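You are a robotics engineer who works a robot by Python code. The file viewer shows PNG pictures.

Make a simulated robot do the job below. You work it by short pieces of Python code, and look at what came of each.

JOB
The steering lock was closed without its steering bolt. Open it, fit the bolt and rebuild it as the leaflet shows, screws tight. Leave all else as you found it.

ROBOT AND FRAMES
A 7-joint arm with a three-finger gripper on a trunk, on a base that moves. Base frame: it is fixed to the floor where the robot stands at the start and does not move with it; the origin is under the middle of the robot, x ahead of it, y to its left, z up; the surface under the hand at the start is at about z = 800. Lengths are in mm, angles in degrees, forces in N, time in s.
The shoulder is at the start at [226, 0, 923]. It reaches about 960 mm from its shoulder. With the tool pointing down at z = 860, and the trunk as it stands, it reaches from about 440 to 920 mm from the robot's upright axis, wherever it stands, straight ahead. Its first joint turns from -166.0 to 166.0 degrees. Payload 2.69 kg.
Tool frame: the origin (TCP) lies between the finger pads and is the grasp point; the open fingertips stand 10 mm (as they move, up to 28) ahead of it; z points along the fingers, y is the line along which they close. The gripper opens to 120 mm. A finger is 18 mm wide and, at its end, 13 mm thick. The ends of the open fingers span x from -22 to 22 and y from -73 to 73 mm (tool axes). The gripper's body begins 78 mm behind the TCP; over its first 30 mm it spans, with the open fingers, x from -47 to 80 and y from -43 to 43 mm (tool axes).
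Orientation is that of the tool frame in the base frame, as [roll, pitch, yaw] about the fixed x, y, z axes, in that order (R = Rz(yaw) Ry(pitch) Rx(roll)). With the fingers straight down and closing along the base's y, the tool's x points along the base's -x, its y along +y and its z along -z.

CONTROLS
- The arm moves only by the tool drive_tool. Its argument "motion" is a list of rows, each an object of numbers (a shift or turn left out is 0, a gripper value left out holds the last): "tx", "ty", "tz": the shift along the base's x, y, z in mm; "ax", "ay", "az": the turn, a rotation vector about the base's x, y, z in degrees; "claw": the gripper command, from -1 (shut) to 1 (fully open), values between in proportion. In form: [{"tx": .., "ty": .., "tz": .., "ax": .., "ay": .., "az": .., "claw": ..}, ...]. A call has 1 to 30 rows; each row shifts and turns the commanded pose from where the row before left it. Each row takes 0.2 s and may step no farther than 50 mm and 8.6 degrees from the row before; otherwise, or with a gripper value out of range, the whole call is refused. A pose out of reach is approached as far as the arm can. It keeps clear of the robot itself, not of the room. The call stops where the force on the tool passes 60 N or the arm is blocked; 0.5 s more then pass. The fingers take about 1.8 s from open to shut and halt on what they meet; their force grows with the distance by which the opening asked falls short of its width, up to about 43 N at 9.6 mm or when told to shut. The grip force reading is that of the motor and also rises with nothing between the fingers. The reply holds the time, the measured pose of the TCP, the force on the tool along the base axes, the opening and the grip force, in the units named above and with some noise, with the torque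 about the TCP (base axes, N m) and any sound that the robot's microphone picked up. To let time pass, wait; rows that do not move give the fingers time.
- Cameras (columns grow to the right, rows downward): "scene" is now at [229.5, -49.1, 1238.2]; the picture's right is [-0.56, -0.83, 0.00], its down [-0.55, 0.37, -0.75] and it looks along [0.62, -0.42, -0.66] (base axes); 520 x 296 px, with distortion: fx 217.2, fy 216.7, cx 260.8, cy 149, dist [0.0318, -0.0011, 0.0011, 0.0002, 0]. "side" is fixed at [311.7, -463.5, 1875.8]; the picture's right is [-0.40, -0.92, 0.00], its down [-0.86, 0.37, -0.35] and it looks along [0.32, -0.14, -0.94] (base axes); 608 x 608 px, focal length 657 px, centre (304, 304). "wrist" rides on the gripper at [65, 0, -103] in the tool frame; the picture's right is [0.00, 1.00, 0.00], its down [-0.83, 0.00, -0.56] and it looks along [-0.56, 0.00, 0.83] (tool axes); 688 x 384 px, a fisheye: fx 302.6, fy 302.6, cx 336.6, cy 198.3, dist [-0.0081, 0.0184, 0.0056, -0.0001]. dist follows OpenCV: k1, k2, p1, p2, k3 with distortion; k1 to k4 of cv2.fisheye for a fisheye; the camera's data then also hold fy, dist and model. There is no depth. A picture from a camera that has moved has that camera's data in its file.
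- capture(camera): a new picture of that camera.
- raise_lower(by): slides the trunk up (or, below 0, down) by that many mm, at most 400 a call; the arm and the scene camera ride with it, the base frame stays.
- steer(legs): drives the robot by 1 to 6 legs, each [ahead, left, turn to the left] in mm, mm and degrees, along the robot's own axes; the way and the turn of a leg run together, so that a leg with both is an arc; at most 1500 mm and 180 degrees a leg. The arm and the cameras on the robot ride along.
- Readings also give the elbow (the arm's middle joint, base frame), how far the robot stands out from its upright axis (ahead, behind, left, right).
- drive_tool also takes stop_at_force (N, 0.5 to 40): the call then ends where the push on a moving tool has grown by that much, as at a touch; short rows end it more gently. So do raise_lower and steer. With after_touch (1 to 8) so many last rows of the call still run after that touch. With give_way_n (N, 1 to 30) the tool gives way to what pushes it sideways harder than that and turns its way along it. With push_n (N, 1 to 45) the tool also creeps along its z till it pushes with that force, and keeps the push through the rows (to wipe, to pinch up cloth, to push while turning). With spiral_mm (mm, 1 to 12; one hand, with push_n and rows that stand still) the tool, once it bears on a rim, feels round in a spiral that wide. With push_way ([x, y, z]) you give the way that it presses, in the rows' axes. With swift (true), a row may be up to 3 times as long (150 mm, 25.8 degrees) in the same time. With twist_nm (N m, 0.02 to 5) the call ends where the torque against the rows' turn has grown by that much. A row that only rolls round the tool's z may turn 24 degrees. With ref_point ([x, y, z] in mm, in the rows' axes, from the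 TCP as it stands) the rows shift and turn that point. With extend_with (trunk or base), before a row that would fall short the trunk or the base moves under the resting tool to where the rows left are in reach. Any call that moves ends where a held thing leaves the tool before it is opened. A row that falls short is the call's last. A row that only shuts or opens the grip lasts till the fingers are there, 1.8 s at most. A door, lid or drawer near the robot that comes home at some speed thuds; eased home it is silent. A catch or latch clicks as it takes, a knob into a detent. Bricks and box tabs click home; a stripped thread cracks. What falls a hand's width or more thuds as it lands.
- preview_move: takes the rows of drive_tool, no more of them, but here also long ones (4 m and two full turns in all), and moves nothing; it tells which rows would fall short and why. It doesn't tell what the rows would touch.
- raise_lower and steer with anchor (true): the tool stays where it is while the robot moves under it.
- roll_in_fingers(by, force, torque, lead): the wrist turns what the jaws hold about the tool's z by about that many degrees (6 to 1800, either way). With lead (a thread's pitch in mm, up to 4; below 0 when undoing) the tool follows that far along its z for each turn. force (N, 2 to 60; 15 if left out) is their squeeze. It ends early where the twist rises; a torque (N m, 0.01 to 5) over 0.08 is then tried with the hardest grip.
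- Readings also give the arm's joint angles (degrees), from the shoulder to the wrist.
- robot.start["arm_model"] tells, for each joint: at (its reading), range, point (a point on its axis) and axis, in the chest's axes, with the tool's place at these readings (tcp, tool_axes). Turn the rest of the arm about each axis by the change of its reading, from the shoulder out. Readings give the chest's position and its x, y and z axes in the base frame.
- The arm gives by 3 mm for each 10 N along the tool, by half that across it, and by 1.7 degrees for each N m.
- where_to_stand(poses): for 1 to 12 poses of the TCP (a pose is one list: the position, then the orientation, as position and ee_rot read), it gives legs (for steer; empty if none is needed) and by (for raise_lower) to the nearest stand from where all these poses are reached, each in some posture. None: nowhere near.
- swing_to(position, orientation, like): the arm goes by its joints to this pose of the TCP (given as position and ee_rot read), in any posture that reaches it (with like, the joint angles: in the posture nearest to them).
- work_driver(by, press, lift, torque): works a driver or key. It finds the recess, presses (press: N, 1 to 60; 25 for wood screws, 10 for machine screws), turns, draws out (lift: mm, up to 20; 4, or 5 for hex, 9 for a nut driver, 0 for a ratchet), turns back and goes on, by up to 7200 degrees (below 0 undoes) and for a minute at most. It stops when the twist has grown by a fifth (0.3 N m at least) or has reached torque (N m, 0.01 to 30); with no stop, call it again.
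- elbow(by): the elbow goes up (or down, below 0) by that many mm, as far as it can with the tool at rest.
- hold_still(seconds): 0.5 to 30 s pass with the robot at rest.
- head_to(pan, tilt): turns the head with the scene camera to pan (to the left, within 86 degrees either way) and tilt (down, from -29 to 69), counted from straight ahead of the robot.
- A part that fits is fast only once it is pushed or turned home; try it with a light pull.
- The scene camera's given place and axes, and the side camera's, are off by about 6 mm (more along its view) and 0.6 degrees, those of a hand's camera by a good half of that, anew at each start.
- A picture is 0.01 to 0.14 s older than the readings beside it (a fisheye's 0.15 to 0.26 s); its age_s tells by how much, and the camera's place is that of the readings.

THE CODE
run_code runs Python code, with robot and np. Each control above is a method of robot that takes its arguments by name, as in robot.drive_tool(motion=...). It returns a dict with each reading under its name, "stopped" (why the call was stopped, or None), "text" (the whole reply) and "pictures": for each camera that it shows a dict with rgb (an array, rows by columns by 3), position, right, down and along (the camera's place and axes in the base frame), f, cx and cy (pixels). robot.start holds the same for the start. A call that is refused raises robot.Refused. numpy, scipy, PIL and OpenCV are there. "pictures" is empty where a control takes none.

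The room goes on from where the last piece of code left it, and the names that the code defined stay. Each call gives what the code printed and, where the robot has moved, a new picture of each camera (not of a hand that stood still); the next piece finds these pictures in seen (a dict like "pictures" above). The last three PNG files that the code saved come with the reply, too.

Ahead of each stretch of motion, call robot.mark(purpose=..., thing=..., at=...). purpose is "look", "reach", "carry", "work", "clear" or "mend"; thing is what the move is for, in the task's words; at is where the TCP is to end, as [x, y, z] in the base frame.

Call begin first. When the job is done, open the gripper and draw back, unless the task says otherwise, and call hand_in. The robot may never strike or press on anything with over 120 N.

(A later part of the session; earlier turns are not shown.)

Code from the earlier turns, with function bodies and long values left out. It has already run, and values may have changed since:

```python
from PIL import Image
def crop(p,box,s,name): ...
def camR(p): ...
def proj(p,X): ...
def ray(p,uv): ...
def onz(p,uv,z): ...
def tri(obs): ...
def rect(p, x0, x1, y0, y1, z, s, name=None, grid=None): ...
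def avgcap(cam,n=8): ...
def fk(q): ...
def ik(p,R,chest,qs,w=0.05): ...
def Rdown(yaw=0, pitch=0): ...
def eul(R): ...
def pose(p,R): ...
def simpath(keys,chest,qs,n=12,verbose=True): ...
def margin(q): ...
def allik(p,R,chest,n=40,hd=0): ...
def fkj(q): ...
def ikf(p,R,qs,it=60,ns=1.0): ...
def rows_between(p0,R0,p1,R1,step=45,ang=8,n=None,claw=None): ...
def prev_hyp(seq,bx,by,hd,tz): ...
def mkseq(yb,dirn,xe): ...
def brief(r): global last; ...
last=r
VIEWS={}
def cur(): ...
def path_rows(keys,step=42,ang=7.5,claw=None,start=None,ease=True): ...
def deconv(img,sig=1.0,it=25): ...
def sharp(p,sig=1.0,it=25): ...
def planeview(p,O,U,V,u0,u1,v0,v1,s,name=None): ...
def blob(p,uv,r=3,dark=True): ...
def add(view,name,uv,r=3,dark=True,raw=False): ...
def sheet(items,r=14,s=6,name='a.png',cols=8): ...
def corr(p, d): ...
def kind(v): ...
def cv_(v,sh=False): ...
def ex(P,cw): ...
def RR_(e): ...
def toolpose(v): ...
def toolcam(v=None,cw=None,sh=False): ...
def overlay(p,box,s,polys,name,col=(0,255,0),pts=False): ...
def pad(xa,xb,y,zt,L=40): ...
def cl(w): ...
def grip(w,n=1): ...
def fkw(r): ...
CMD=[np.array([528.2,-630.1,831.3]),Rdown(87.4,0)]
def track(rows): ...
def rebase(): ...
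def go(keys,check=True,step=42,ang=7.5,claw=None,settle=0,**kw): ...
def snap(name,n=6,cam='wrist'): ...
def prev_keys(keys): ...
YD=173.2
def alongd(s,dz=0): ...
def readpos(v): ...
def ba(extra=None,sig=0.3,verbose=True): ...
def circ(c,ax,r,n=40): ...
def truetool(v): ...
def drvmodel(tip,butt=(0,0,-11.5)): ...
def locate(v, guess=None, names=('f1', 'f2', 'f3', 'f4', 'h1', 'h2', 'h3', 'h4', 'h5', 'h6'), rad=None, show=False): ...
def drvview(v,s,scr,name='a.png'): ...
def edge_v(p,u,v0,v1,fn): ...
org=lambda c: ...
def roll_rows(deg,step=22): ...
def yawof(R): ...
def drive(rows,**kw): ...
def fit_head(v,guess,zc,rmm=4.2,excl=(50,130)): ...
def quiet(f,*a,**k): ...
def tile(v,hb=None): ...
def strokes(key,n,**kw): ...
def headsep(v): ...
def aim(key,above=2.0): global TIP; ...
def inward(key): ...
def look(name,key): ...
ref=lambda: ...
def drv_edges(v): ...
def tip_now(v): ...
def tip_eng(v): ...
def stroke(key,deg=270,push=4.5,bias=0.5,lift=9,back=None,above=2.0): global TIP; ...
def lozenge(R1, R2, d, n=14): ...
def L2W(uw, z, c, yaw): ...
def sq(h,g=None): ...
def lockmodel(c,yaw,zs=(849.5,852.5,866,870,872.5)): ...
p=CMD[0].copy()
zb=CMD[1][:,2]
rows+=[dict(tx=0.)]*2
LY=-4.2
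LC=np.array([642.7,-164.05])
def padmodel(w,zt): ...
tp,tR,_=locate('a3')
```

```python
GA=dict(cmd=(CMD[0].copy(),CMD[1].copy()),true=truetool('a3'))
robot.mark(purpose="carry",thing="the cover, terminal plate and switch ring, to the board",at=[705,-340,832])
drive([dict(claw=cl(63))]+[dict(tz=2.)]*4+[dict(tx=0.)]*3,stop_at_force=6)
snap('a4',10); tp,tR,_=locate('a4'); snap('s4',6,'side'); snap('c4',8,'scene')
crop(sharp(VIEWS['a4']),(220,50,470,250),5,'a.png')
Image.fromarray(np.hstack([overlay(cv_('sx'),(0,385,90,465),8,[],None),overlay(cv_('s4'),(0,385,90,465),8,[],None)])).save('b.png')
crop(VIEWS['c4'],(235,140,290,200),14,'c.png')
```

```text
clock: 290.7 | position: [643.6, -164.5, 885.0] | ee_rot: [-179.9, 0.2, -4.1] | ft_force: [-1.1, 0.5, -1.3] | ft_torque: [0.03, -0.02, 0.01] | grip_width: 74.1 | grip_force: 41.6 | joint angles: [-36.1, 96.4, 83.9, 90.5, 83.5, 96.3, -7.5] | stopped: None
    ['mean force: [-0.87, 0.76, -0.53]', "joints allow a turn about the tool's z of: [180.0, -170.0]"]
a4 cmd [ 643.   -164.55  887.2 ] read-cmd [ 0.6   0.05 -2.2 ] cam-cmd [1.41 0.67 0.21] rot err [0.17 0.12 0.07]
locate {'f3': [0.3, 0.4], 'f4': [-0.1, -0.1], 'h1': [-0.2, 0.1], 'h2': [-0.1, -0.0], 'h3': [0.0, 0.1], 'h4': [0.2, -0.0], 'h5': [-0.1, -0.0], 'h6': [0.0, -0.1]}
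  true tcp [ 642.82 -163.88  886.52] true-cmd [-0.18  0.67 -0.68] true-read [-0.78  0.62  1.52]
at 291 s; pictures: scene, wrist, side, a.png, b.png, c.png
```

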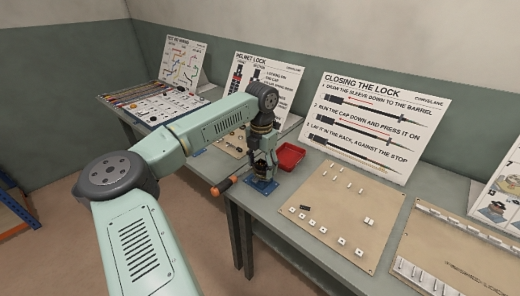

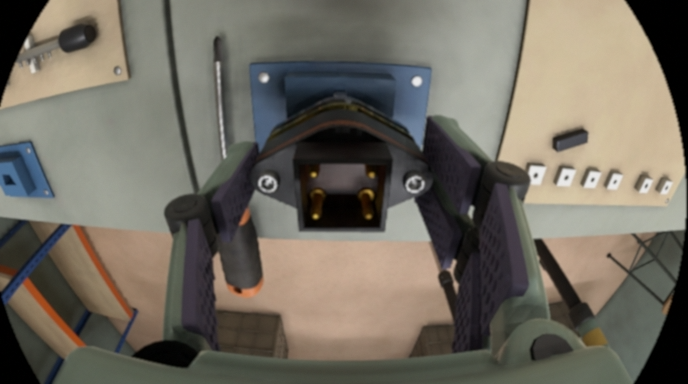

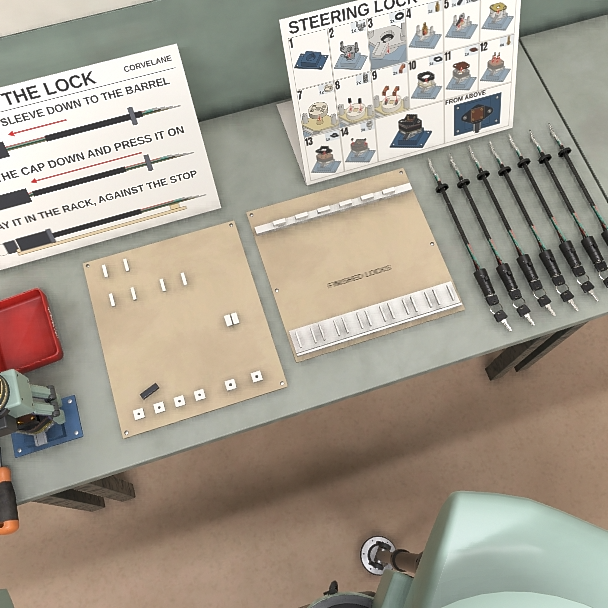

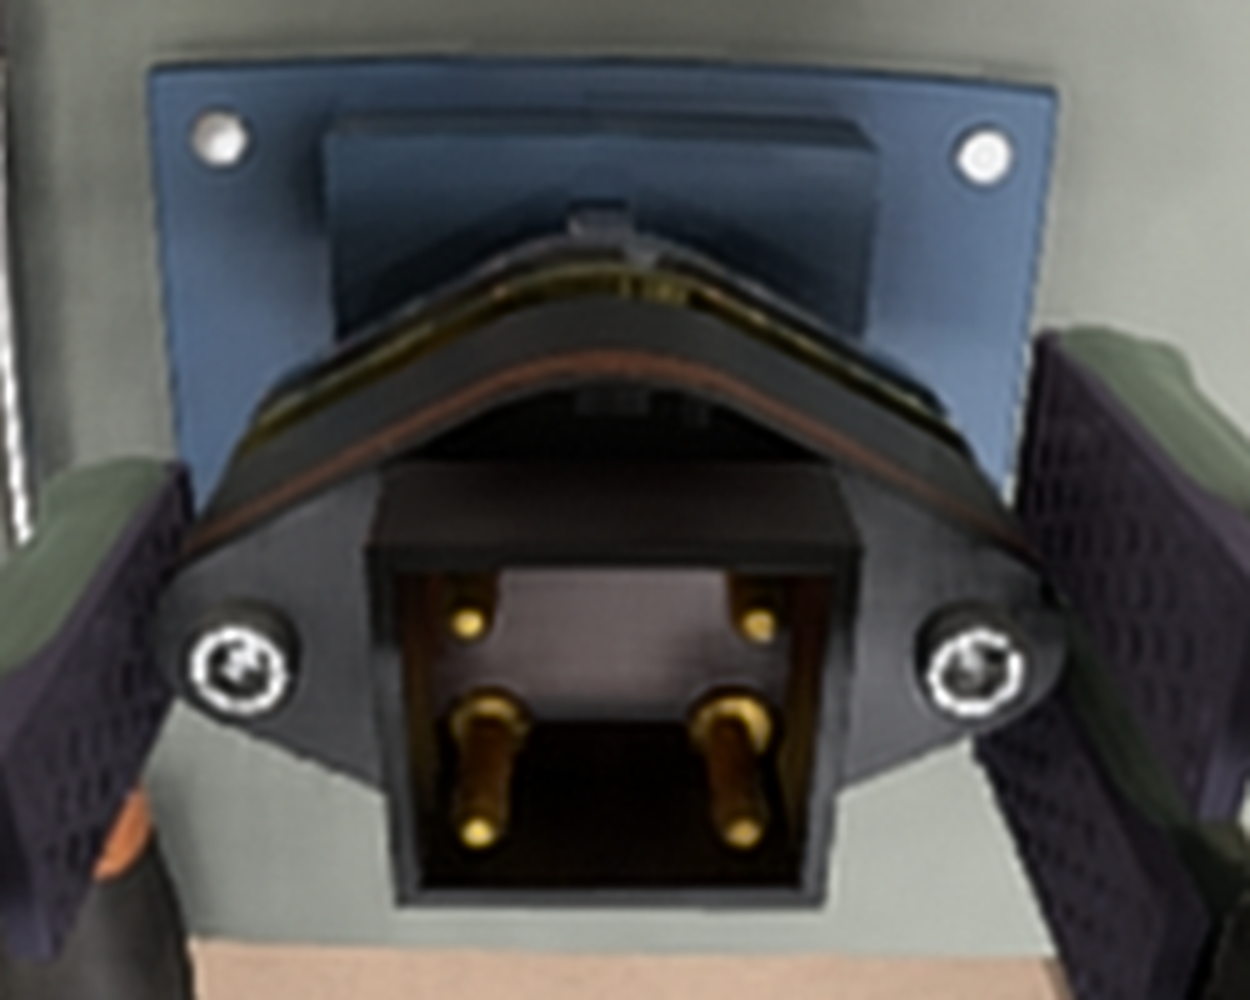

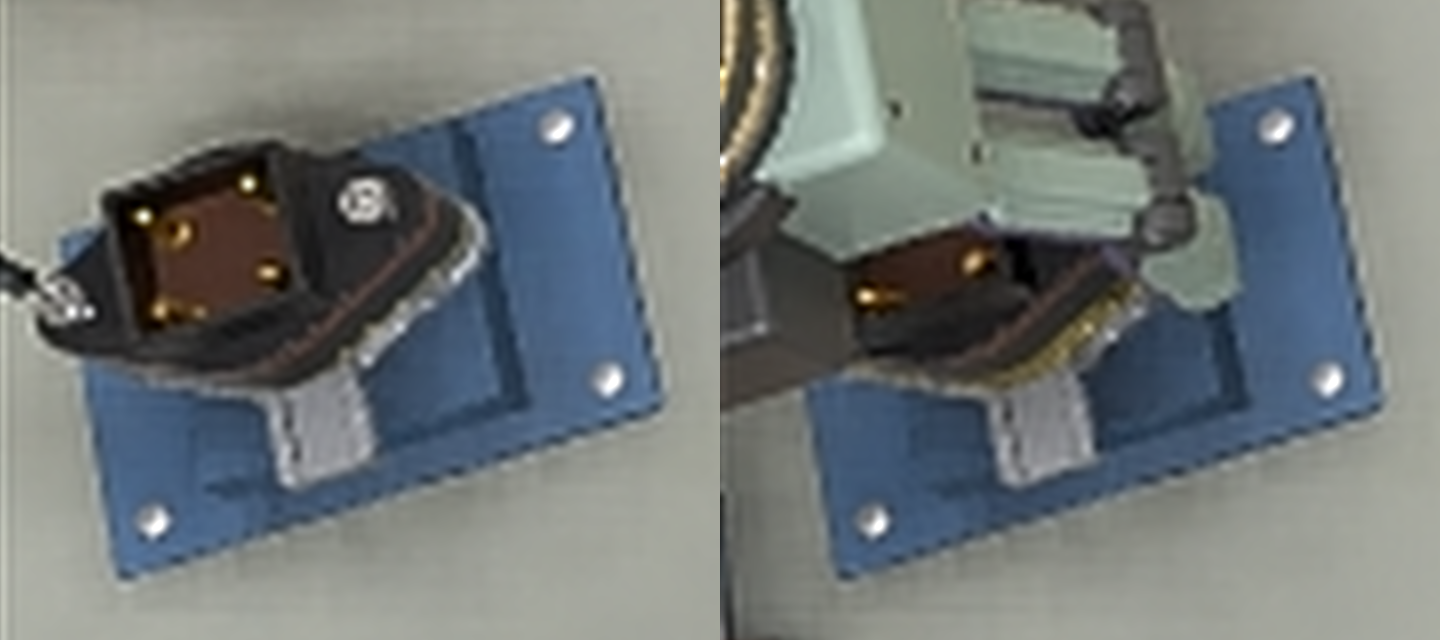

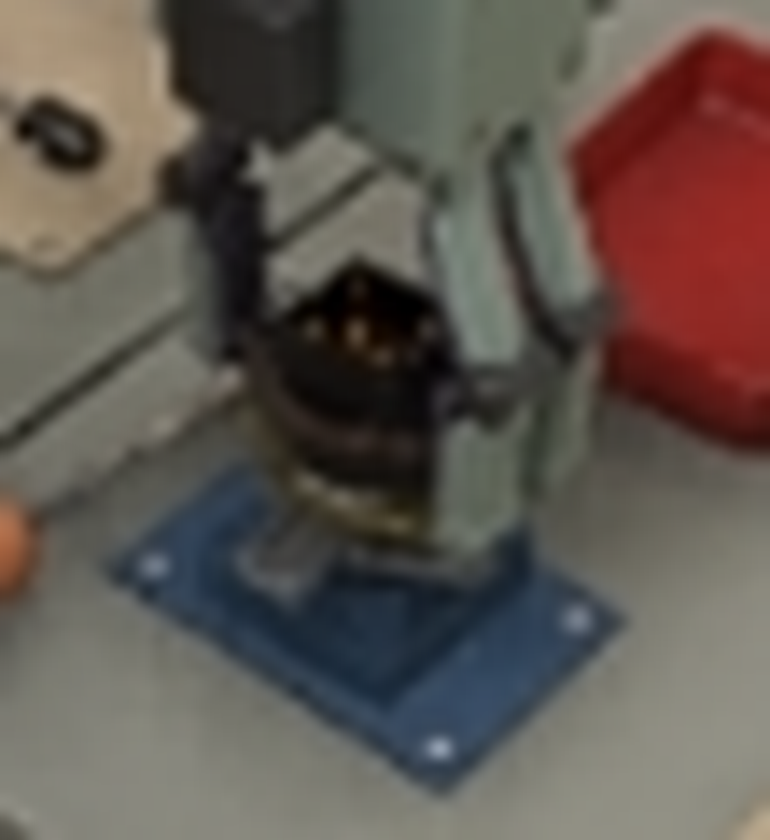

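```python
drive([dict(tz=3.)]*7,stop_at_force=5)
assert not last.get('stopped')
R=CMD[1].copy(); PA=np.array([712.,-340,832])
go([(CMD[0]+[2,-8,12],R),([690,-280,912],R),(PA+[0,3,40],R),(PA+[0,0,10],R)],step=24)
go([(PA+[0,0,-5],R)],step=2.5,stop_at_force=2.5)
snap('a5',8); locate('a5'); snap('s5',8,'side')
crop(VIEWS['s5'],(0,385,90,465),12,'b.png')
crop(sharp(VIEWS['a5']),(20,30,470,280),3,'a.png')
```

```text
clock: 292.6 | position: [642.7, -164.9, 907.8] | ee_rot: [-179.9, 0.2, -4.1] | ft_force: [0.0, -0.5, -1.4] | ft_torque: [-0.01, 0.01, 0.02] | grip_width: 74.1 | grip_force: 42.1 | joint angles: [-35.9, 98.0, 82.4, 89.7, 82.0, 97.8, -7.3] | stopped: None
    ["joints allow a turn about the tool's z of: [180.0, -170.0]"]
clock: 295.2 | position: [709.7, -338.6, 840.3] | ee_rot: [179.9, -0.2, -4.2] | ft_force: [-0.2, 0.0, -1.0] | ft_torque: [0.02, 0.01, -0.01] | grip_width: 74.1 | grip_force: 41.8 | joint angles: [-18.2, 94.3, 88.3, 94.3, 85.4, 91.3, -28.7] | stopped: None
    ["joints allow a turn about the tool's z of: [200.0, -140.0]"]
clock: 296.7 | position: [711.1, -339.8, 832.9] | ee_rot: [180.0, -0.2, -4.2] | ft_force: [-0.5, -0.8, 1.0] | ft_torque: [0.05, -0.01, -0.05] | grip_width: 74.1 | grip_force: 41.4 | joint angles: [-18.1, 93.8, 88.9, 94.5, 86.0, 90.6, -28.9] | stopped: stopped in row 5: the force on the tool changed by as much as was asked; the commanded pose now lies on the row's line, as far along as the tool got
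    ["joints allow a turn about the tool's z of: [200.0, -140.0]", "stopped in row 5: the force on the tool changed by as much as was asked; the commanded pose now lies on the row's line, as far along as the tool got"]
a5 cmd [ 712.  -340.   832.9] read-cmd [-0.9  0.2  0. ] cam-cmd [-2.77  0.51 -0.41] rot err [-0.   -0.06  0.07]
locate {'f2': [1.1, 3.4], 'f3': [-0.1, 0.0], 'f4': [0.0, 0.1], 'h1': [-0.1, -0.1], 'h2': [-0.0, -0.0], 'h3': [0.2, -0.2], 'h4': [0.1, 0.1], 'h6': [-0.1, 0.1]}
  true tcp [ 710.07 -340.05  832.66] true-cmd [-1.93 -0.05 -0.24] true-read [-1.03 -0.25 -0.24]
at 297 s; pictures: scene, wrist, side, b.png, a.png
```

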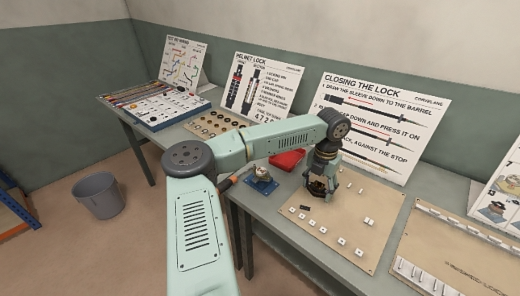

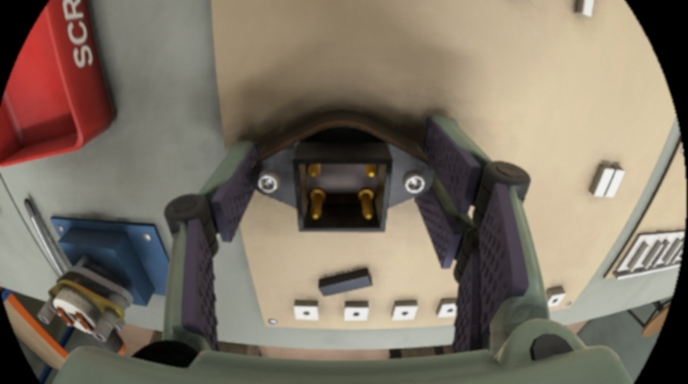

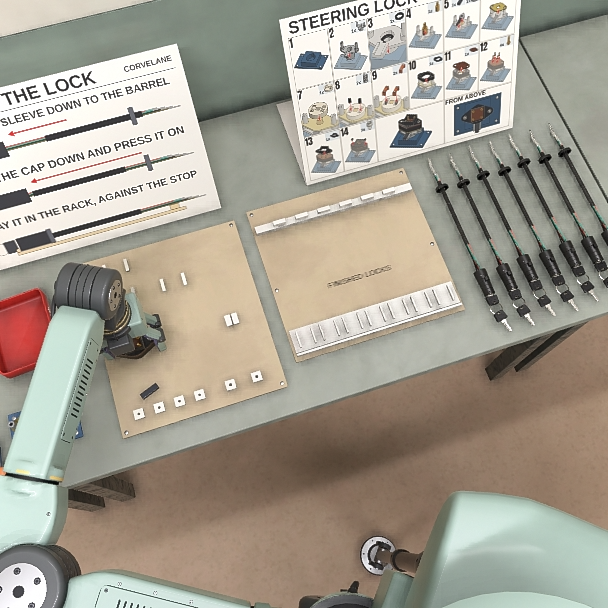

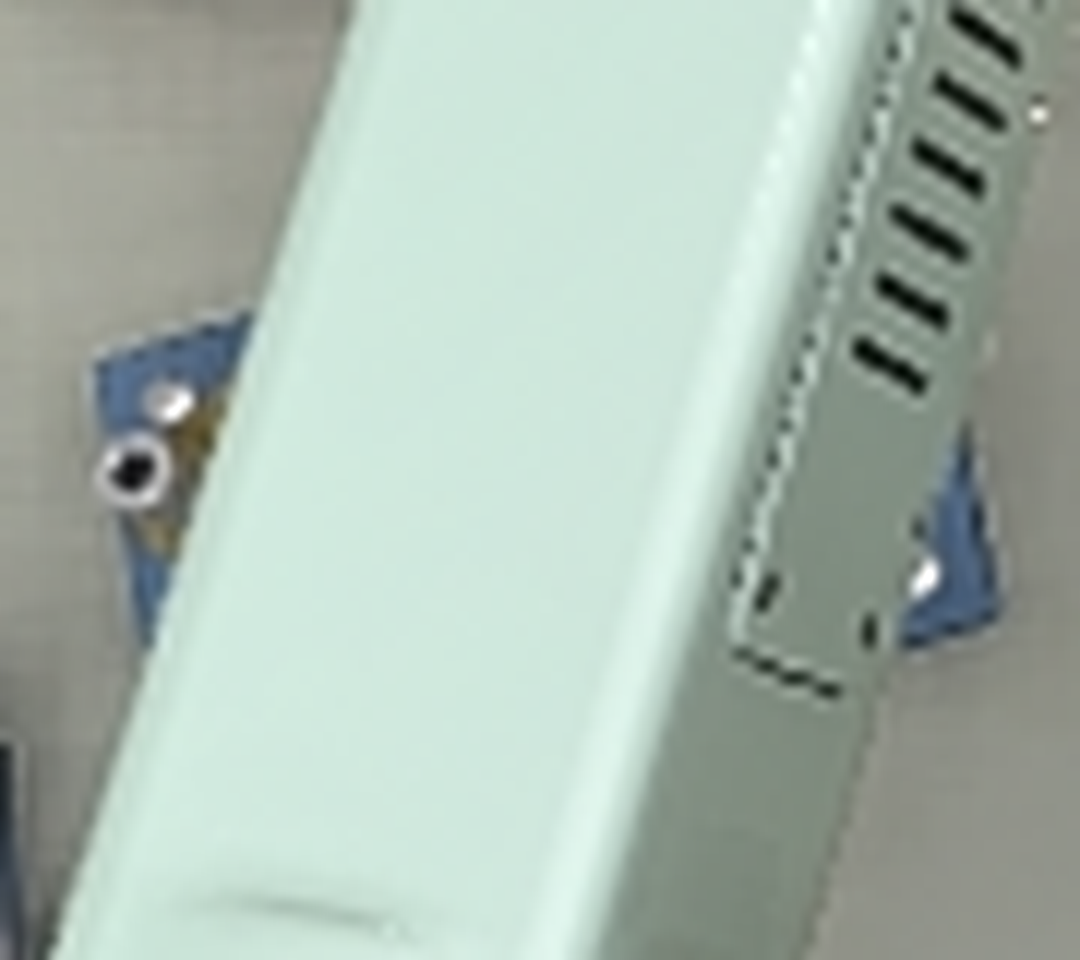

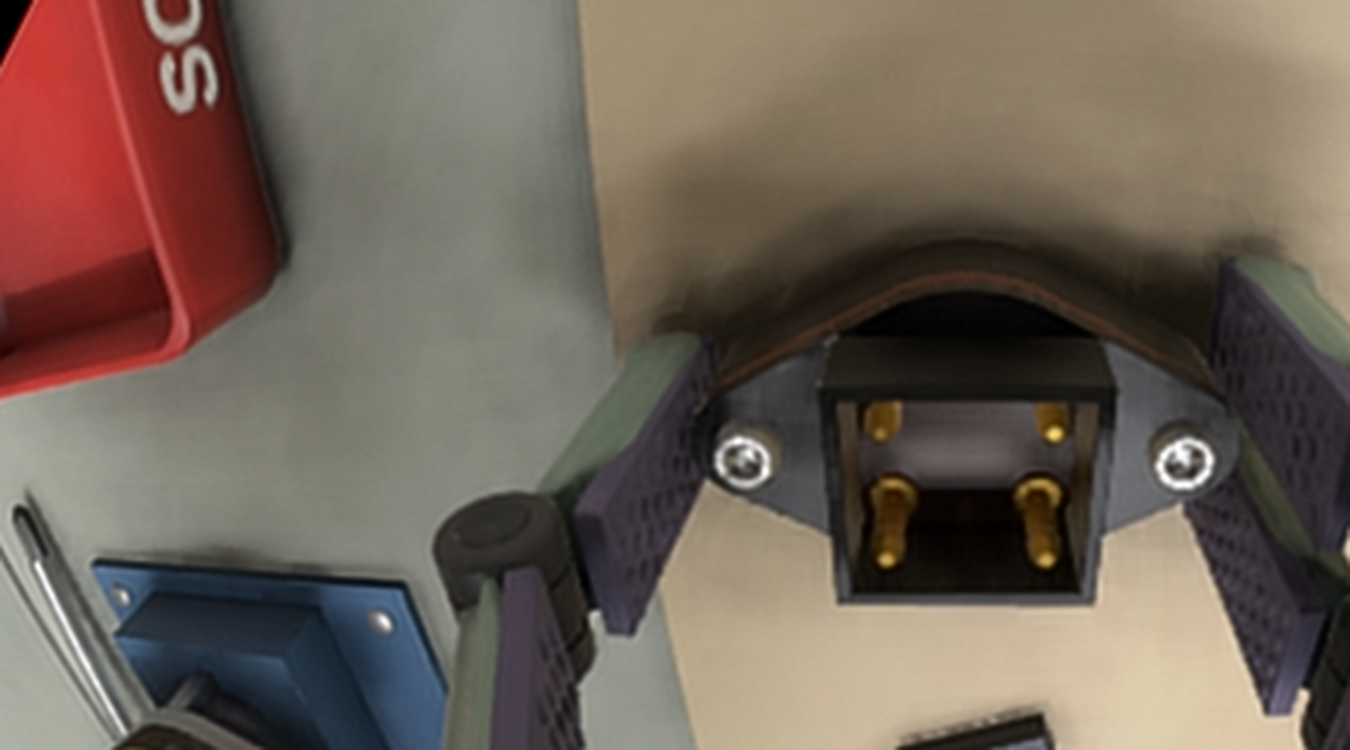

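```python
PAc=(CMD[0].copy(),CMD[1].copy()); PAtrue=truetool('a5')
robot.mark(purpose="clear",thing="the cover, terminal plate and switch ring",at=[712,-340,880])
drive([dict(claw=cl(76)),dict(claw=cl(86)),dict(tx=0.)])
snap('a6',8); locate('a6')
robot.mark(purpose="reach",thing="the yellow plate with the rotor",at=[643,-164,869])
R=CMD[1].copy()
go([(CMD[0]+[0,0,40],R),([700,-305,905],R),([655,-190,925],R),([643.5,-164.5,905],R)],step=36,settle=2)
snap('b1',12); locate('b1')
crop(sharp(VIEWS['b1']),(240,50,445,220),6.5,'a.png')
crop(sharp(VIEWS['a6']),(220,90,470,260),5,'b.png')
crop(sharp(VIEWS['a6']),(30,240,160,360),9,'c.png')
```

```text
clock: 297.7 | position: [711.1, -339.8, 832.9] | ee_rot: [180.0, -0.2, -4.2] | ft_force: [-0.3, -0.3, 0.3] | ft_torque: [0.02, 0.02, -0.03] | grip_width: 85.8 | grip_force: 0.1 | joint angles: [-18.1, 93.8, 88.9, 94.5, 86.0, 90.6, -29.0] | stopped: None
    ['mean force: [0.14, 0.01, 0.03]', "joints allow a turn about the tool's z of: [200.0, -140.0]"]
a6 cmd [ 712.  -340.   832.9] read-cmd [-0.9  0.2  0. ] cam-cmd [-2.7   0.51 -0.49] rot err [ 0.01 -0.04  0.09]
locate {'f2': [0.9, 3.3], 'f3': [-0.0, 0.0], 'f4': [0.0, 0.0], 'h1': [-0.1, -0.0], 'h2': [-0.0, -0.1], 'h3': [0.1, -0.0], 'h4': [0.0, 0.2]}
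  true tcp [ 710.07 -340.03  832.67] true-cmd [-1.93 -0.03 -0.23] true-read [-1.03 -0.23 -0.23]
clock: 299.8 | position: [643.5, -163.5, 905.0] | ee_rot: [180.0, -0.2, -4.2] | ft_force: [0.5, 0.1, -0.2] | ft_torque: [0.01, 0.0, -0.03] | grip_width: 85.8 | grip_force: 0.0 | joint angles: [-36.1, 98.1, 83.1, 89.8, 81.7, 96.8, -7.1] | stopped: None
    ['mean force: [-0.52, -0.15, -0.44]', "joints allow a turn about the tool's z of: [180.0, -170.0]"]
b1 cmd [ 643.5 -164.5  905. ] read-cmd [0. 1. 0.] cam-cmd [-0.03  0.32 -0.85] rot err [-0.17 -0.09  0.15]
locate {'f1': [-3.7, -1.9], 'f2': [-1.6, 3.0], 'f3': [0.7, 0.2], 'f4': [-0.0, -0.2], 'h2': [0.0, 0.0], 'h3': [0.0, 0.0], 'h4': [0.1, 0.1], 'h5': [-0.1, -0.1], 'h6': [-0.1, -0.1]}
  true tcp [ 643.25 -163.91  904.91] true-cmd [-0.25  0.59 -0.09] true-read [-0.25 -0.41 -0.09]
at 300 s; pictures: scene, wrist, side, a.png, b.png, c.png
```

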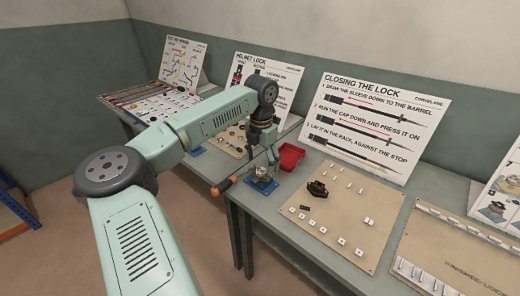

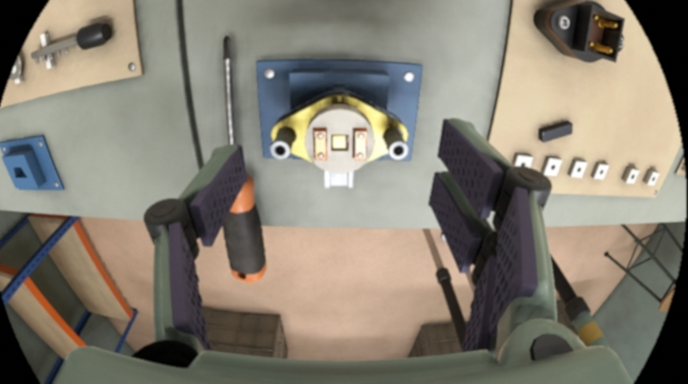

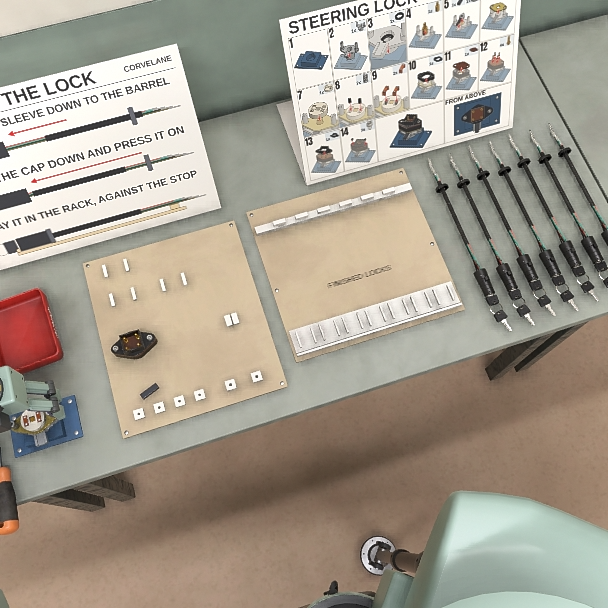

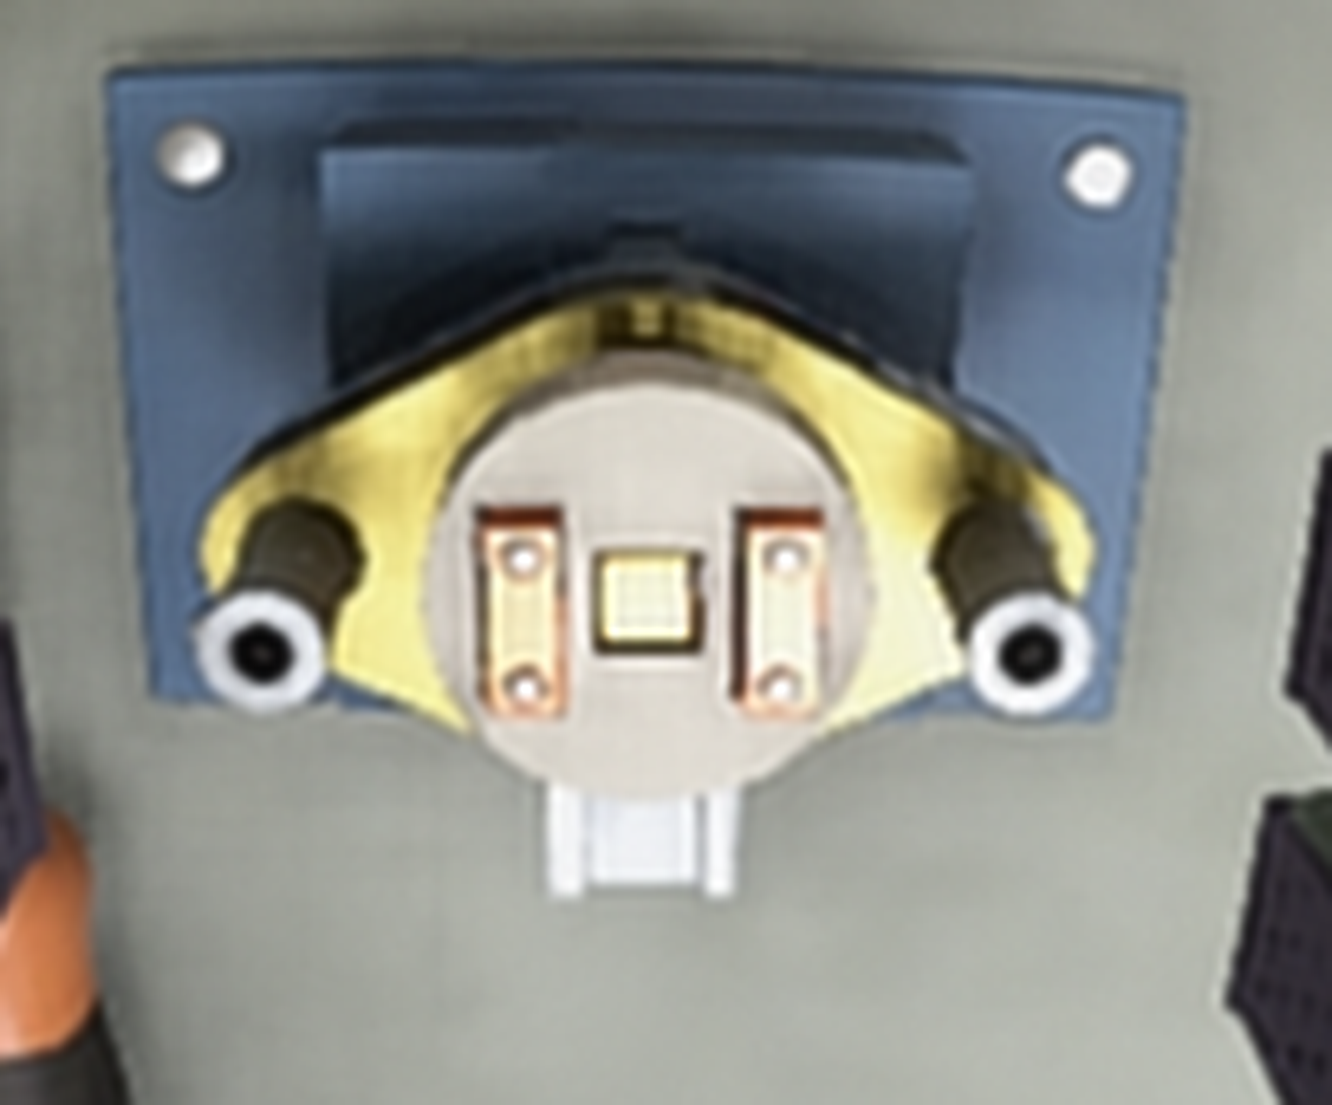

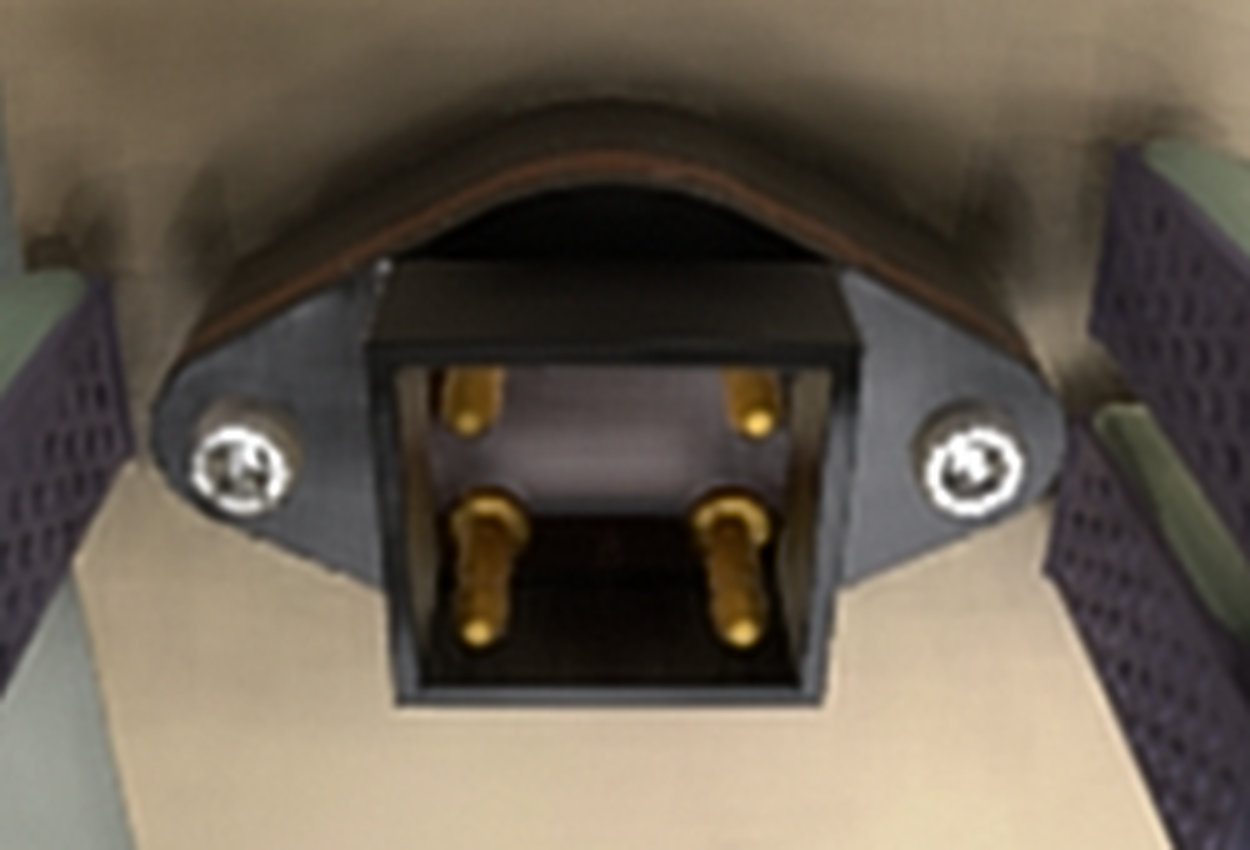

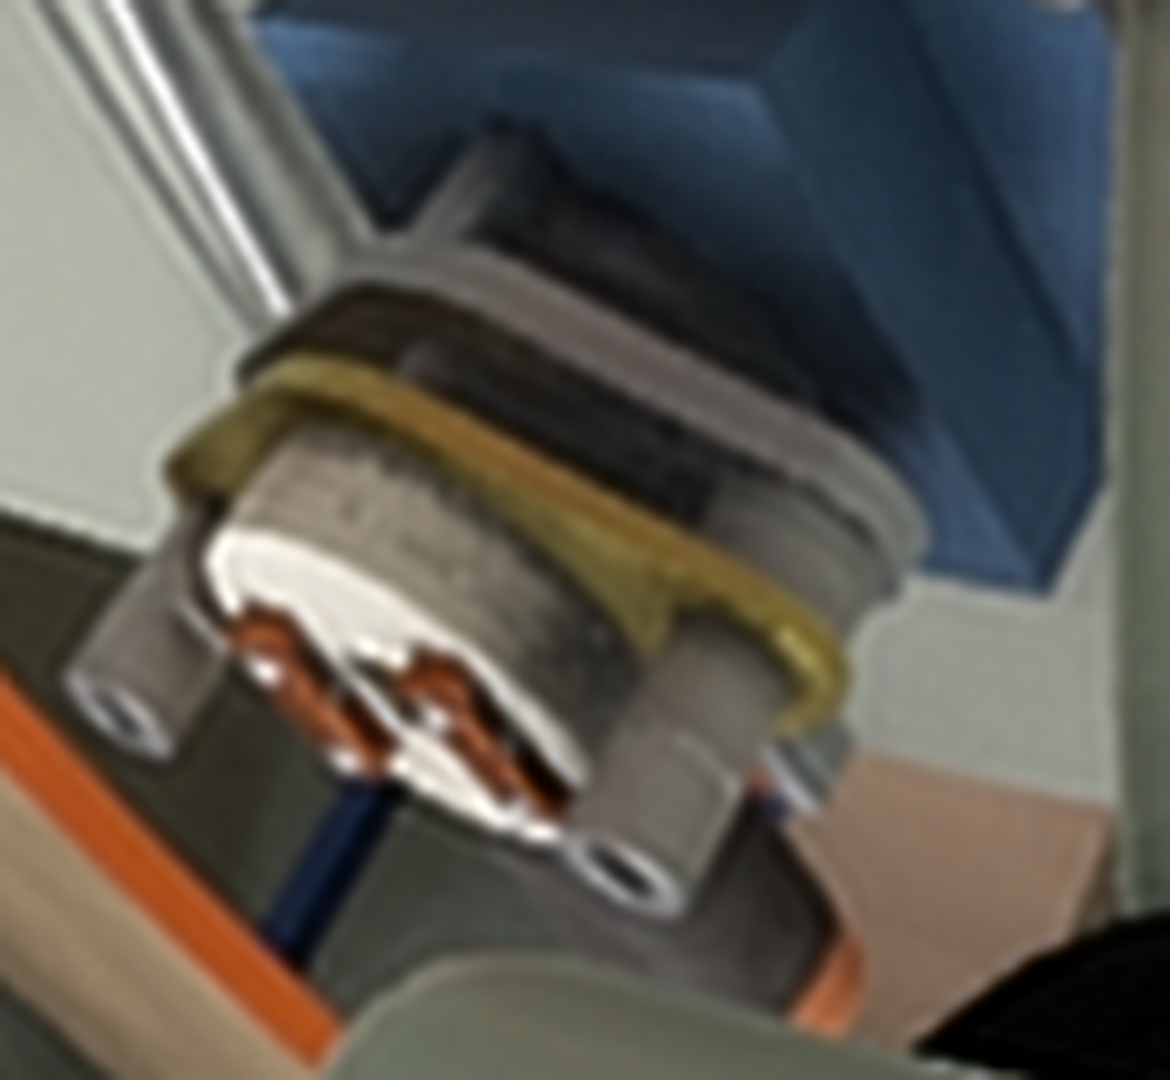

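```python
def disc(v,uv,r,dark=True): return blob(VIEWS[v],blob(VIEWS[v],uv,r,dark),r,dark)
pL=disc('b1',(280,150),7); pR=disc('b1',(398,150.3),7); print(pL,pR)
qL=np.array([30+120/9-.44,240+715/9-.44]); qR=np.array([30+622/9-.44,240+878/9-.44])
PL,e1=tri([(cv_('b1'),pL),(cv_('a6'),qL)]); PR,e2=tri([(cv_('b1'),pR),(cv_('a6'),qR)]); print(PL,e1,PR,e2,np.linalg.norm(PL-PR))
LC=((PL+PR)/2)[:2]; dd=PL-PR; LY=-np.degrees(np.arctan2(dd[0],dd[1])); print(LC,LY); ZP=(PL[2]+PR[2])/2
def cz(u,w,z,r,c=None,yaw=None): return circ(L2W([u,w],z,LC if c is None else c,LY if yaw is None else yaw),[0,0,1],r)
OUT=lozenge(22,8,29.3); BASE=lozenge(23,9,29.3)
m=[L2W(OUT,846,LC,LY),L2W(OUT,848.8,LC,LY),cz(29.3,0,ZP,4.9),cz(-29.3,0,ZP,4.9),cz(0,0,860.5,17.7),cz(0,0,848.8,17.7),L2W(sq(3.5),860,LC,LY),L2W(BASE,838.8,LC,LY)]
overlay(cv_('b1',True),(255,80,425,200),8,m,'a.png'); overlay(cv_('a6',True),(30,240,160,360),9,m,'b.png');
```

```text
[279.67 150.09] [398.08 150.19]
[ 644.73 -134.86  868.79] [array([0.1, 0.2]), array([-0.1, -0.1])] [ 640.69 -192.79  869.02] [array([0.3, 0.5]), array([-0.2, -0.4])] 58.07717414117551
[ 642.71 -163.83] -3.9883614336825057
at 300 s; pictures: a.png, b.png
```

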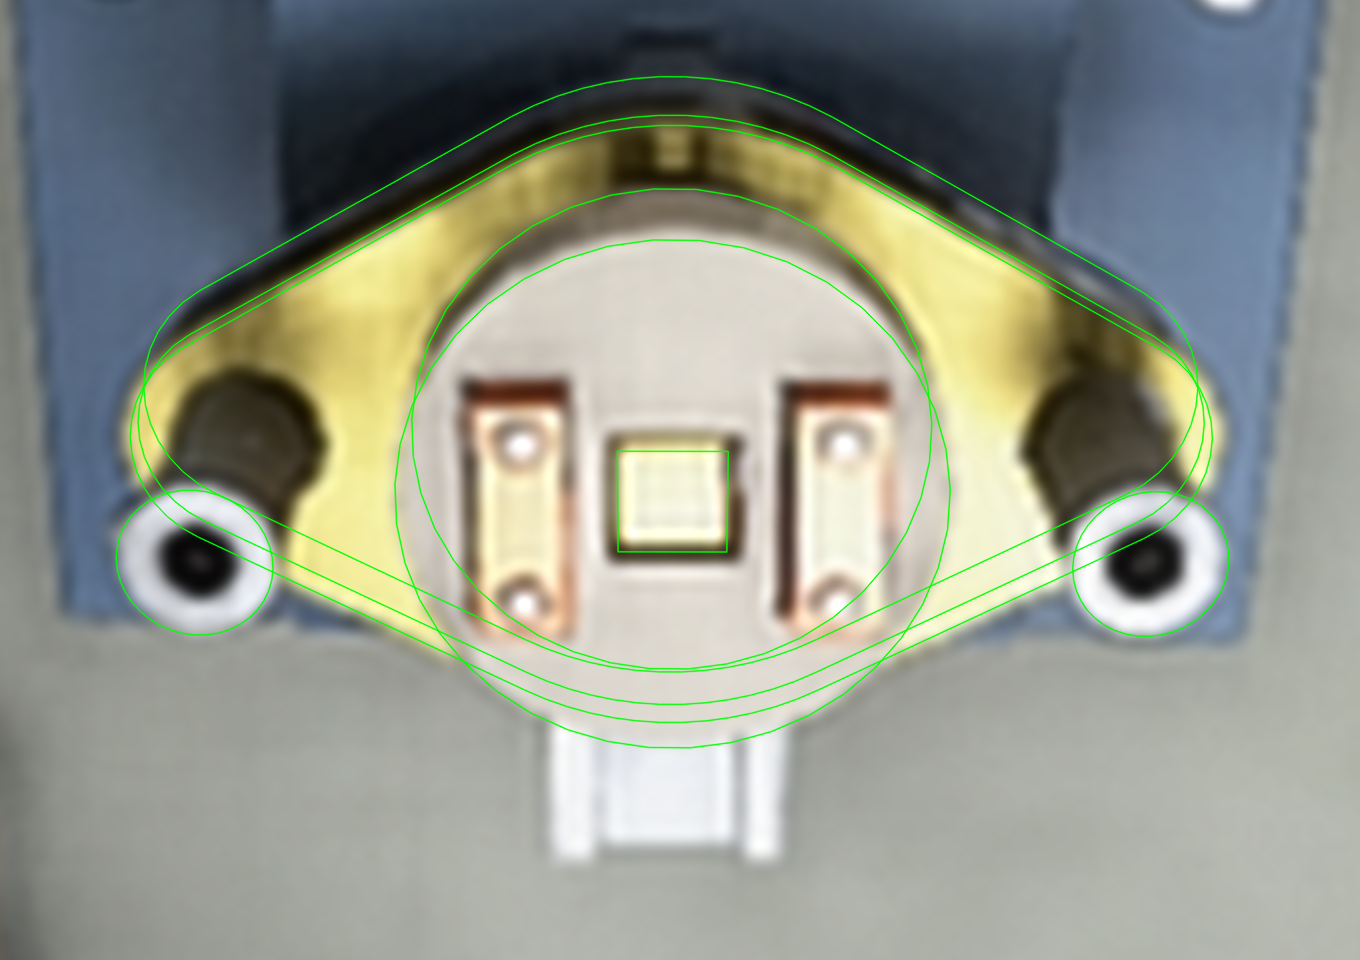

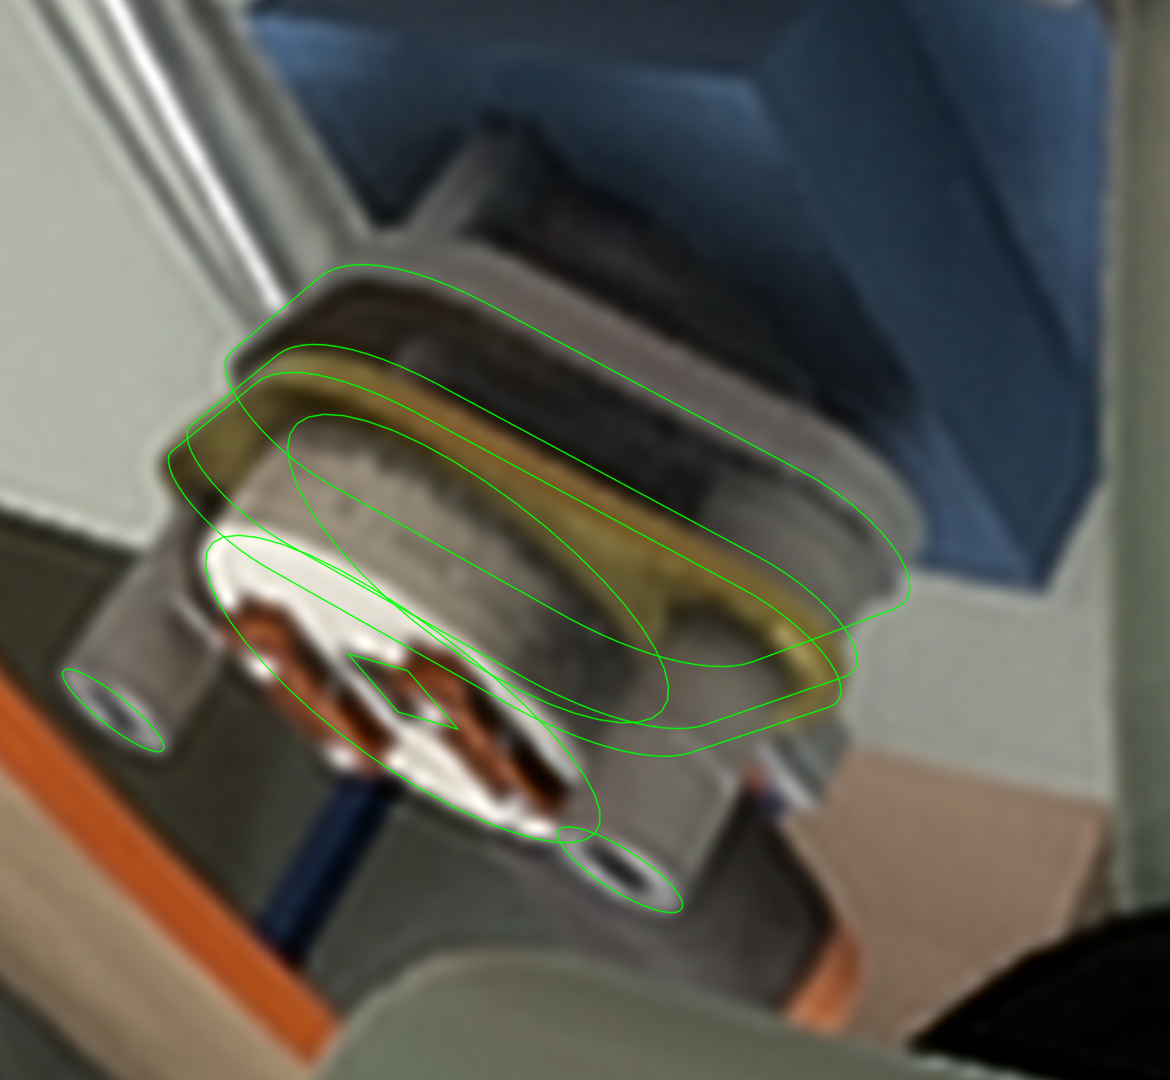

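```python
OUT=lozenge(22.2,8.6,29.03); BASE=lozenge(23,9.3,29.03)
def posts(v,zp=None,g=None):
    p=cv_(v); zp=ZP if zp is None else zp; out=[]
    for sg in (1,-1):
        X=L2W([sg*29.03,0],zp,LC,LY); r=3.1*302/np.linalg.norm(X-p['position'])
        out.append(onz(p,disc(v,proj(p,X),r),zp))
    d=out[0]-out[1]; return (out[0]+out[1])/2,-np.degrees(np.arctan2(d[0],d[1])),np.linalg.norm(d)
print(posts('b1'))
tp,tR=truetool('b1'); want=np.r_[LC,868.4]-Rdown(180+LY)@[0.35,1.0,0]; d=want-tp; print(d)
go([(CMD[0]+d+[0.3,0,0.8],Rdown(180+LY-0.1))],step=12,claw=cl(83),settle=2)
snap('b2',12); tp,tR,_=locate('b2',names=('f3','f4','h1','h2','h3','h4','h5','h6')); c,y,l=posts('b2'); print(c,y,l,'lock in tool',tR.T@(c-tp),yawof(tR)-180)
def bmodel(c,yaw,dz=0): return [L2W(OUT,849.7+dz,c,yaw),cz(0,0,860.5+dz,17.8,c,yaw),L2W(sq(4.0),860.5+dz,c,yaw)]
overlay(cv_('b2',True),(215,80,470,260),5.4,bmodel(c,y)+[tp+np.array(x)@tR.T for x in padmodel(last['grip_width'],22.5)],'a.png');
```

```text
(array([ 642.88, -163.75,  868.91]), np.float64(-3.95783761665276), np.float64(57.9472348273162))
[ -0.82   1.1  -36.51]
clock: 300.8 | position: [641.6, -162.7, 869.4] | ee_rot: [180.0, -0.2, -4.2] | ft_force: [-0.1, -0.4, 0.0] | ft_torque: [0.0, 0.01, 0.02] | grip_width: 83.3 | grip_force: 0.1 | joint angles: [-36.7, 95.1, 84.9, 91.3, 84.6, 94.8, -7.5] | stopped: None
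    ['mean force: [0.22, -0.39, -0.04]', "joints allow a turn about the tool's z of: [180.0, -170.0]"]
b2 cmd [ 642.98 -163.4   869.29] read-cmd [-1.38  0.7   0.11] cam-cmd [-1.85  0.51 -0.13] rot err [-0.07 -0.17 -0.08]
locate {'f3': [0.8, 0.2], 'f4': [-0.1, -0.1], 'h2': [-0.0, -0.1], 'h3': [0.0, 0.0], 'h4': [0.1, 0.0], 'h5': [-0.2, -0.0], 'h6': [-0.0, 0.0]}
  true tcp [ 641.49 -162.77  869.45] true-cmd [-1.49  0.63  0.16] true-read [-0.11 -0.07  0.05]
[ 642.6  -163.63  868.91] -3.90271802892769 58.130252694131094 lock in tool [1.17 0.77 0.55] -4.194642845125799
at 301 s; pictures: scene, wrist, side, a.png
```

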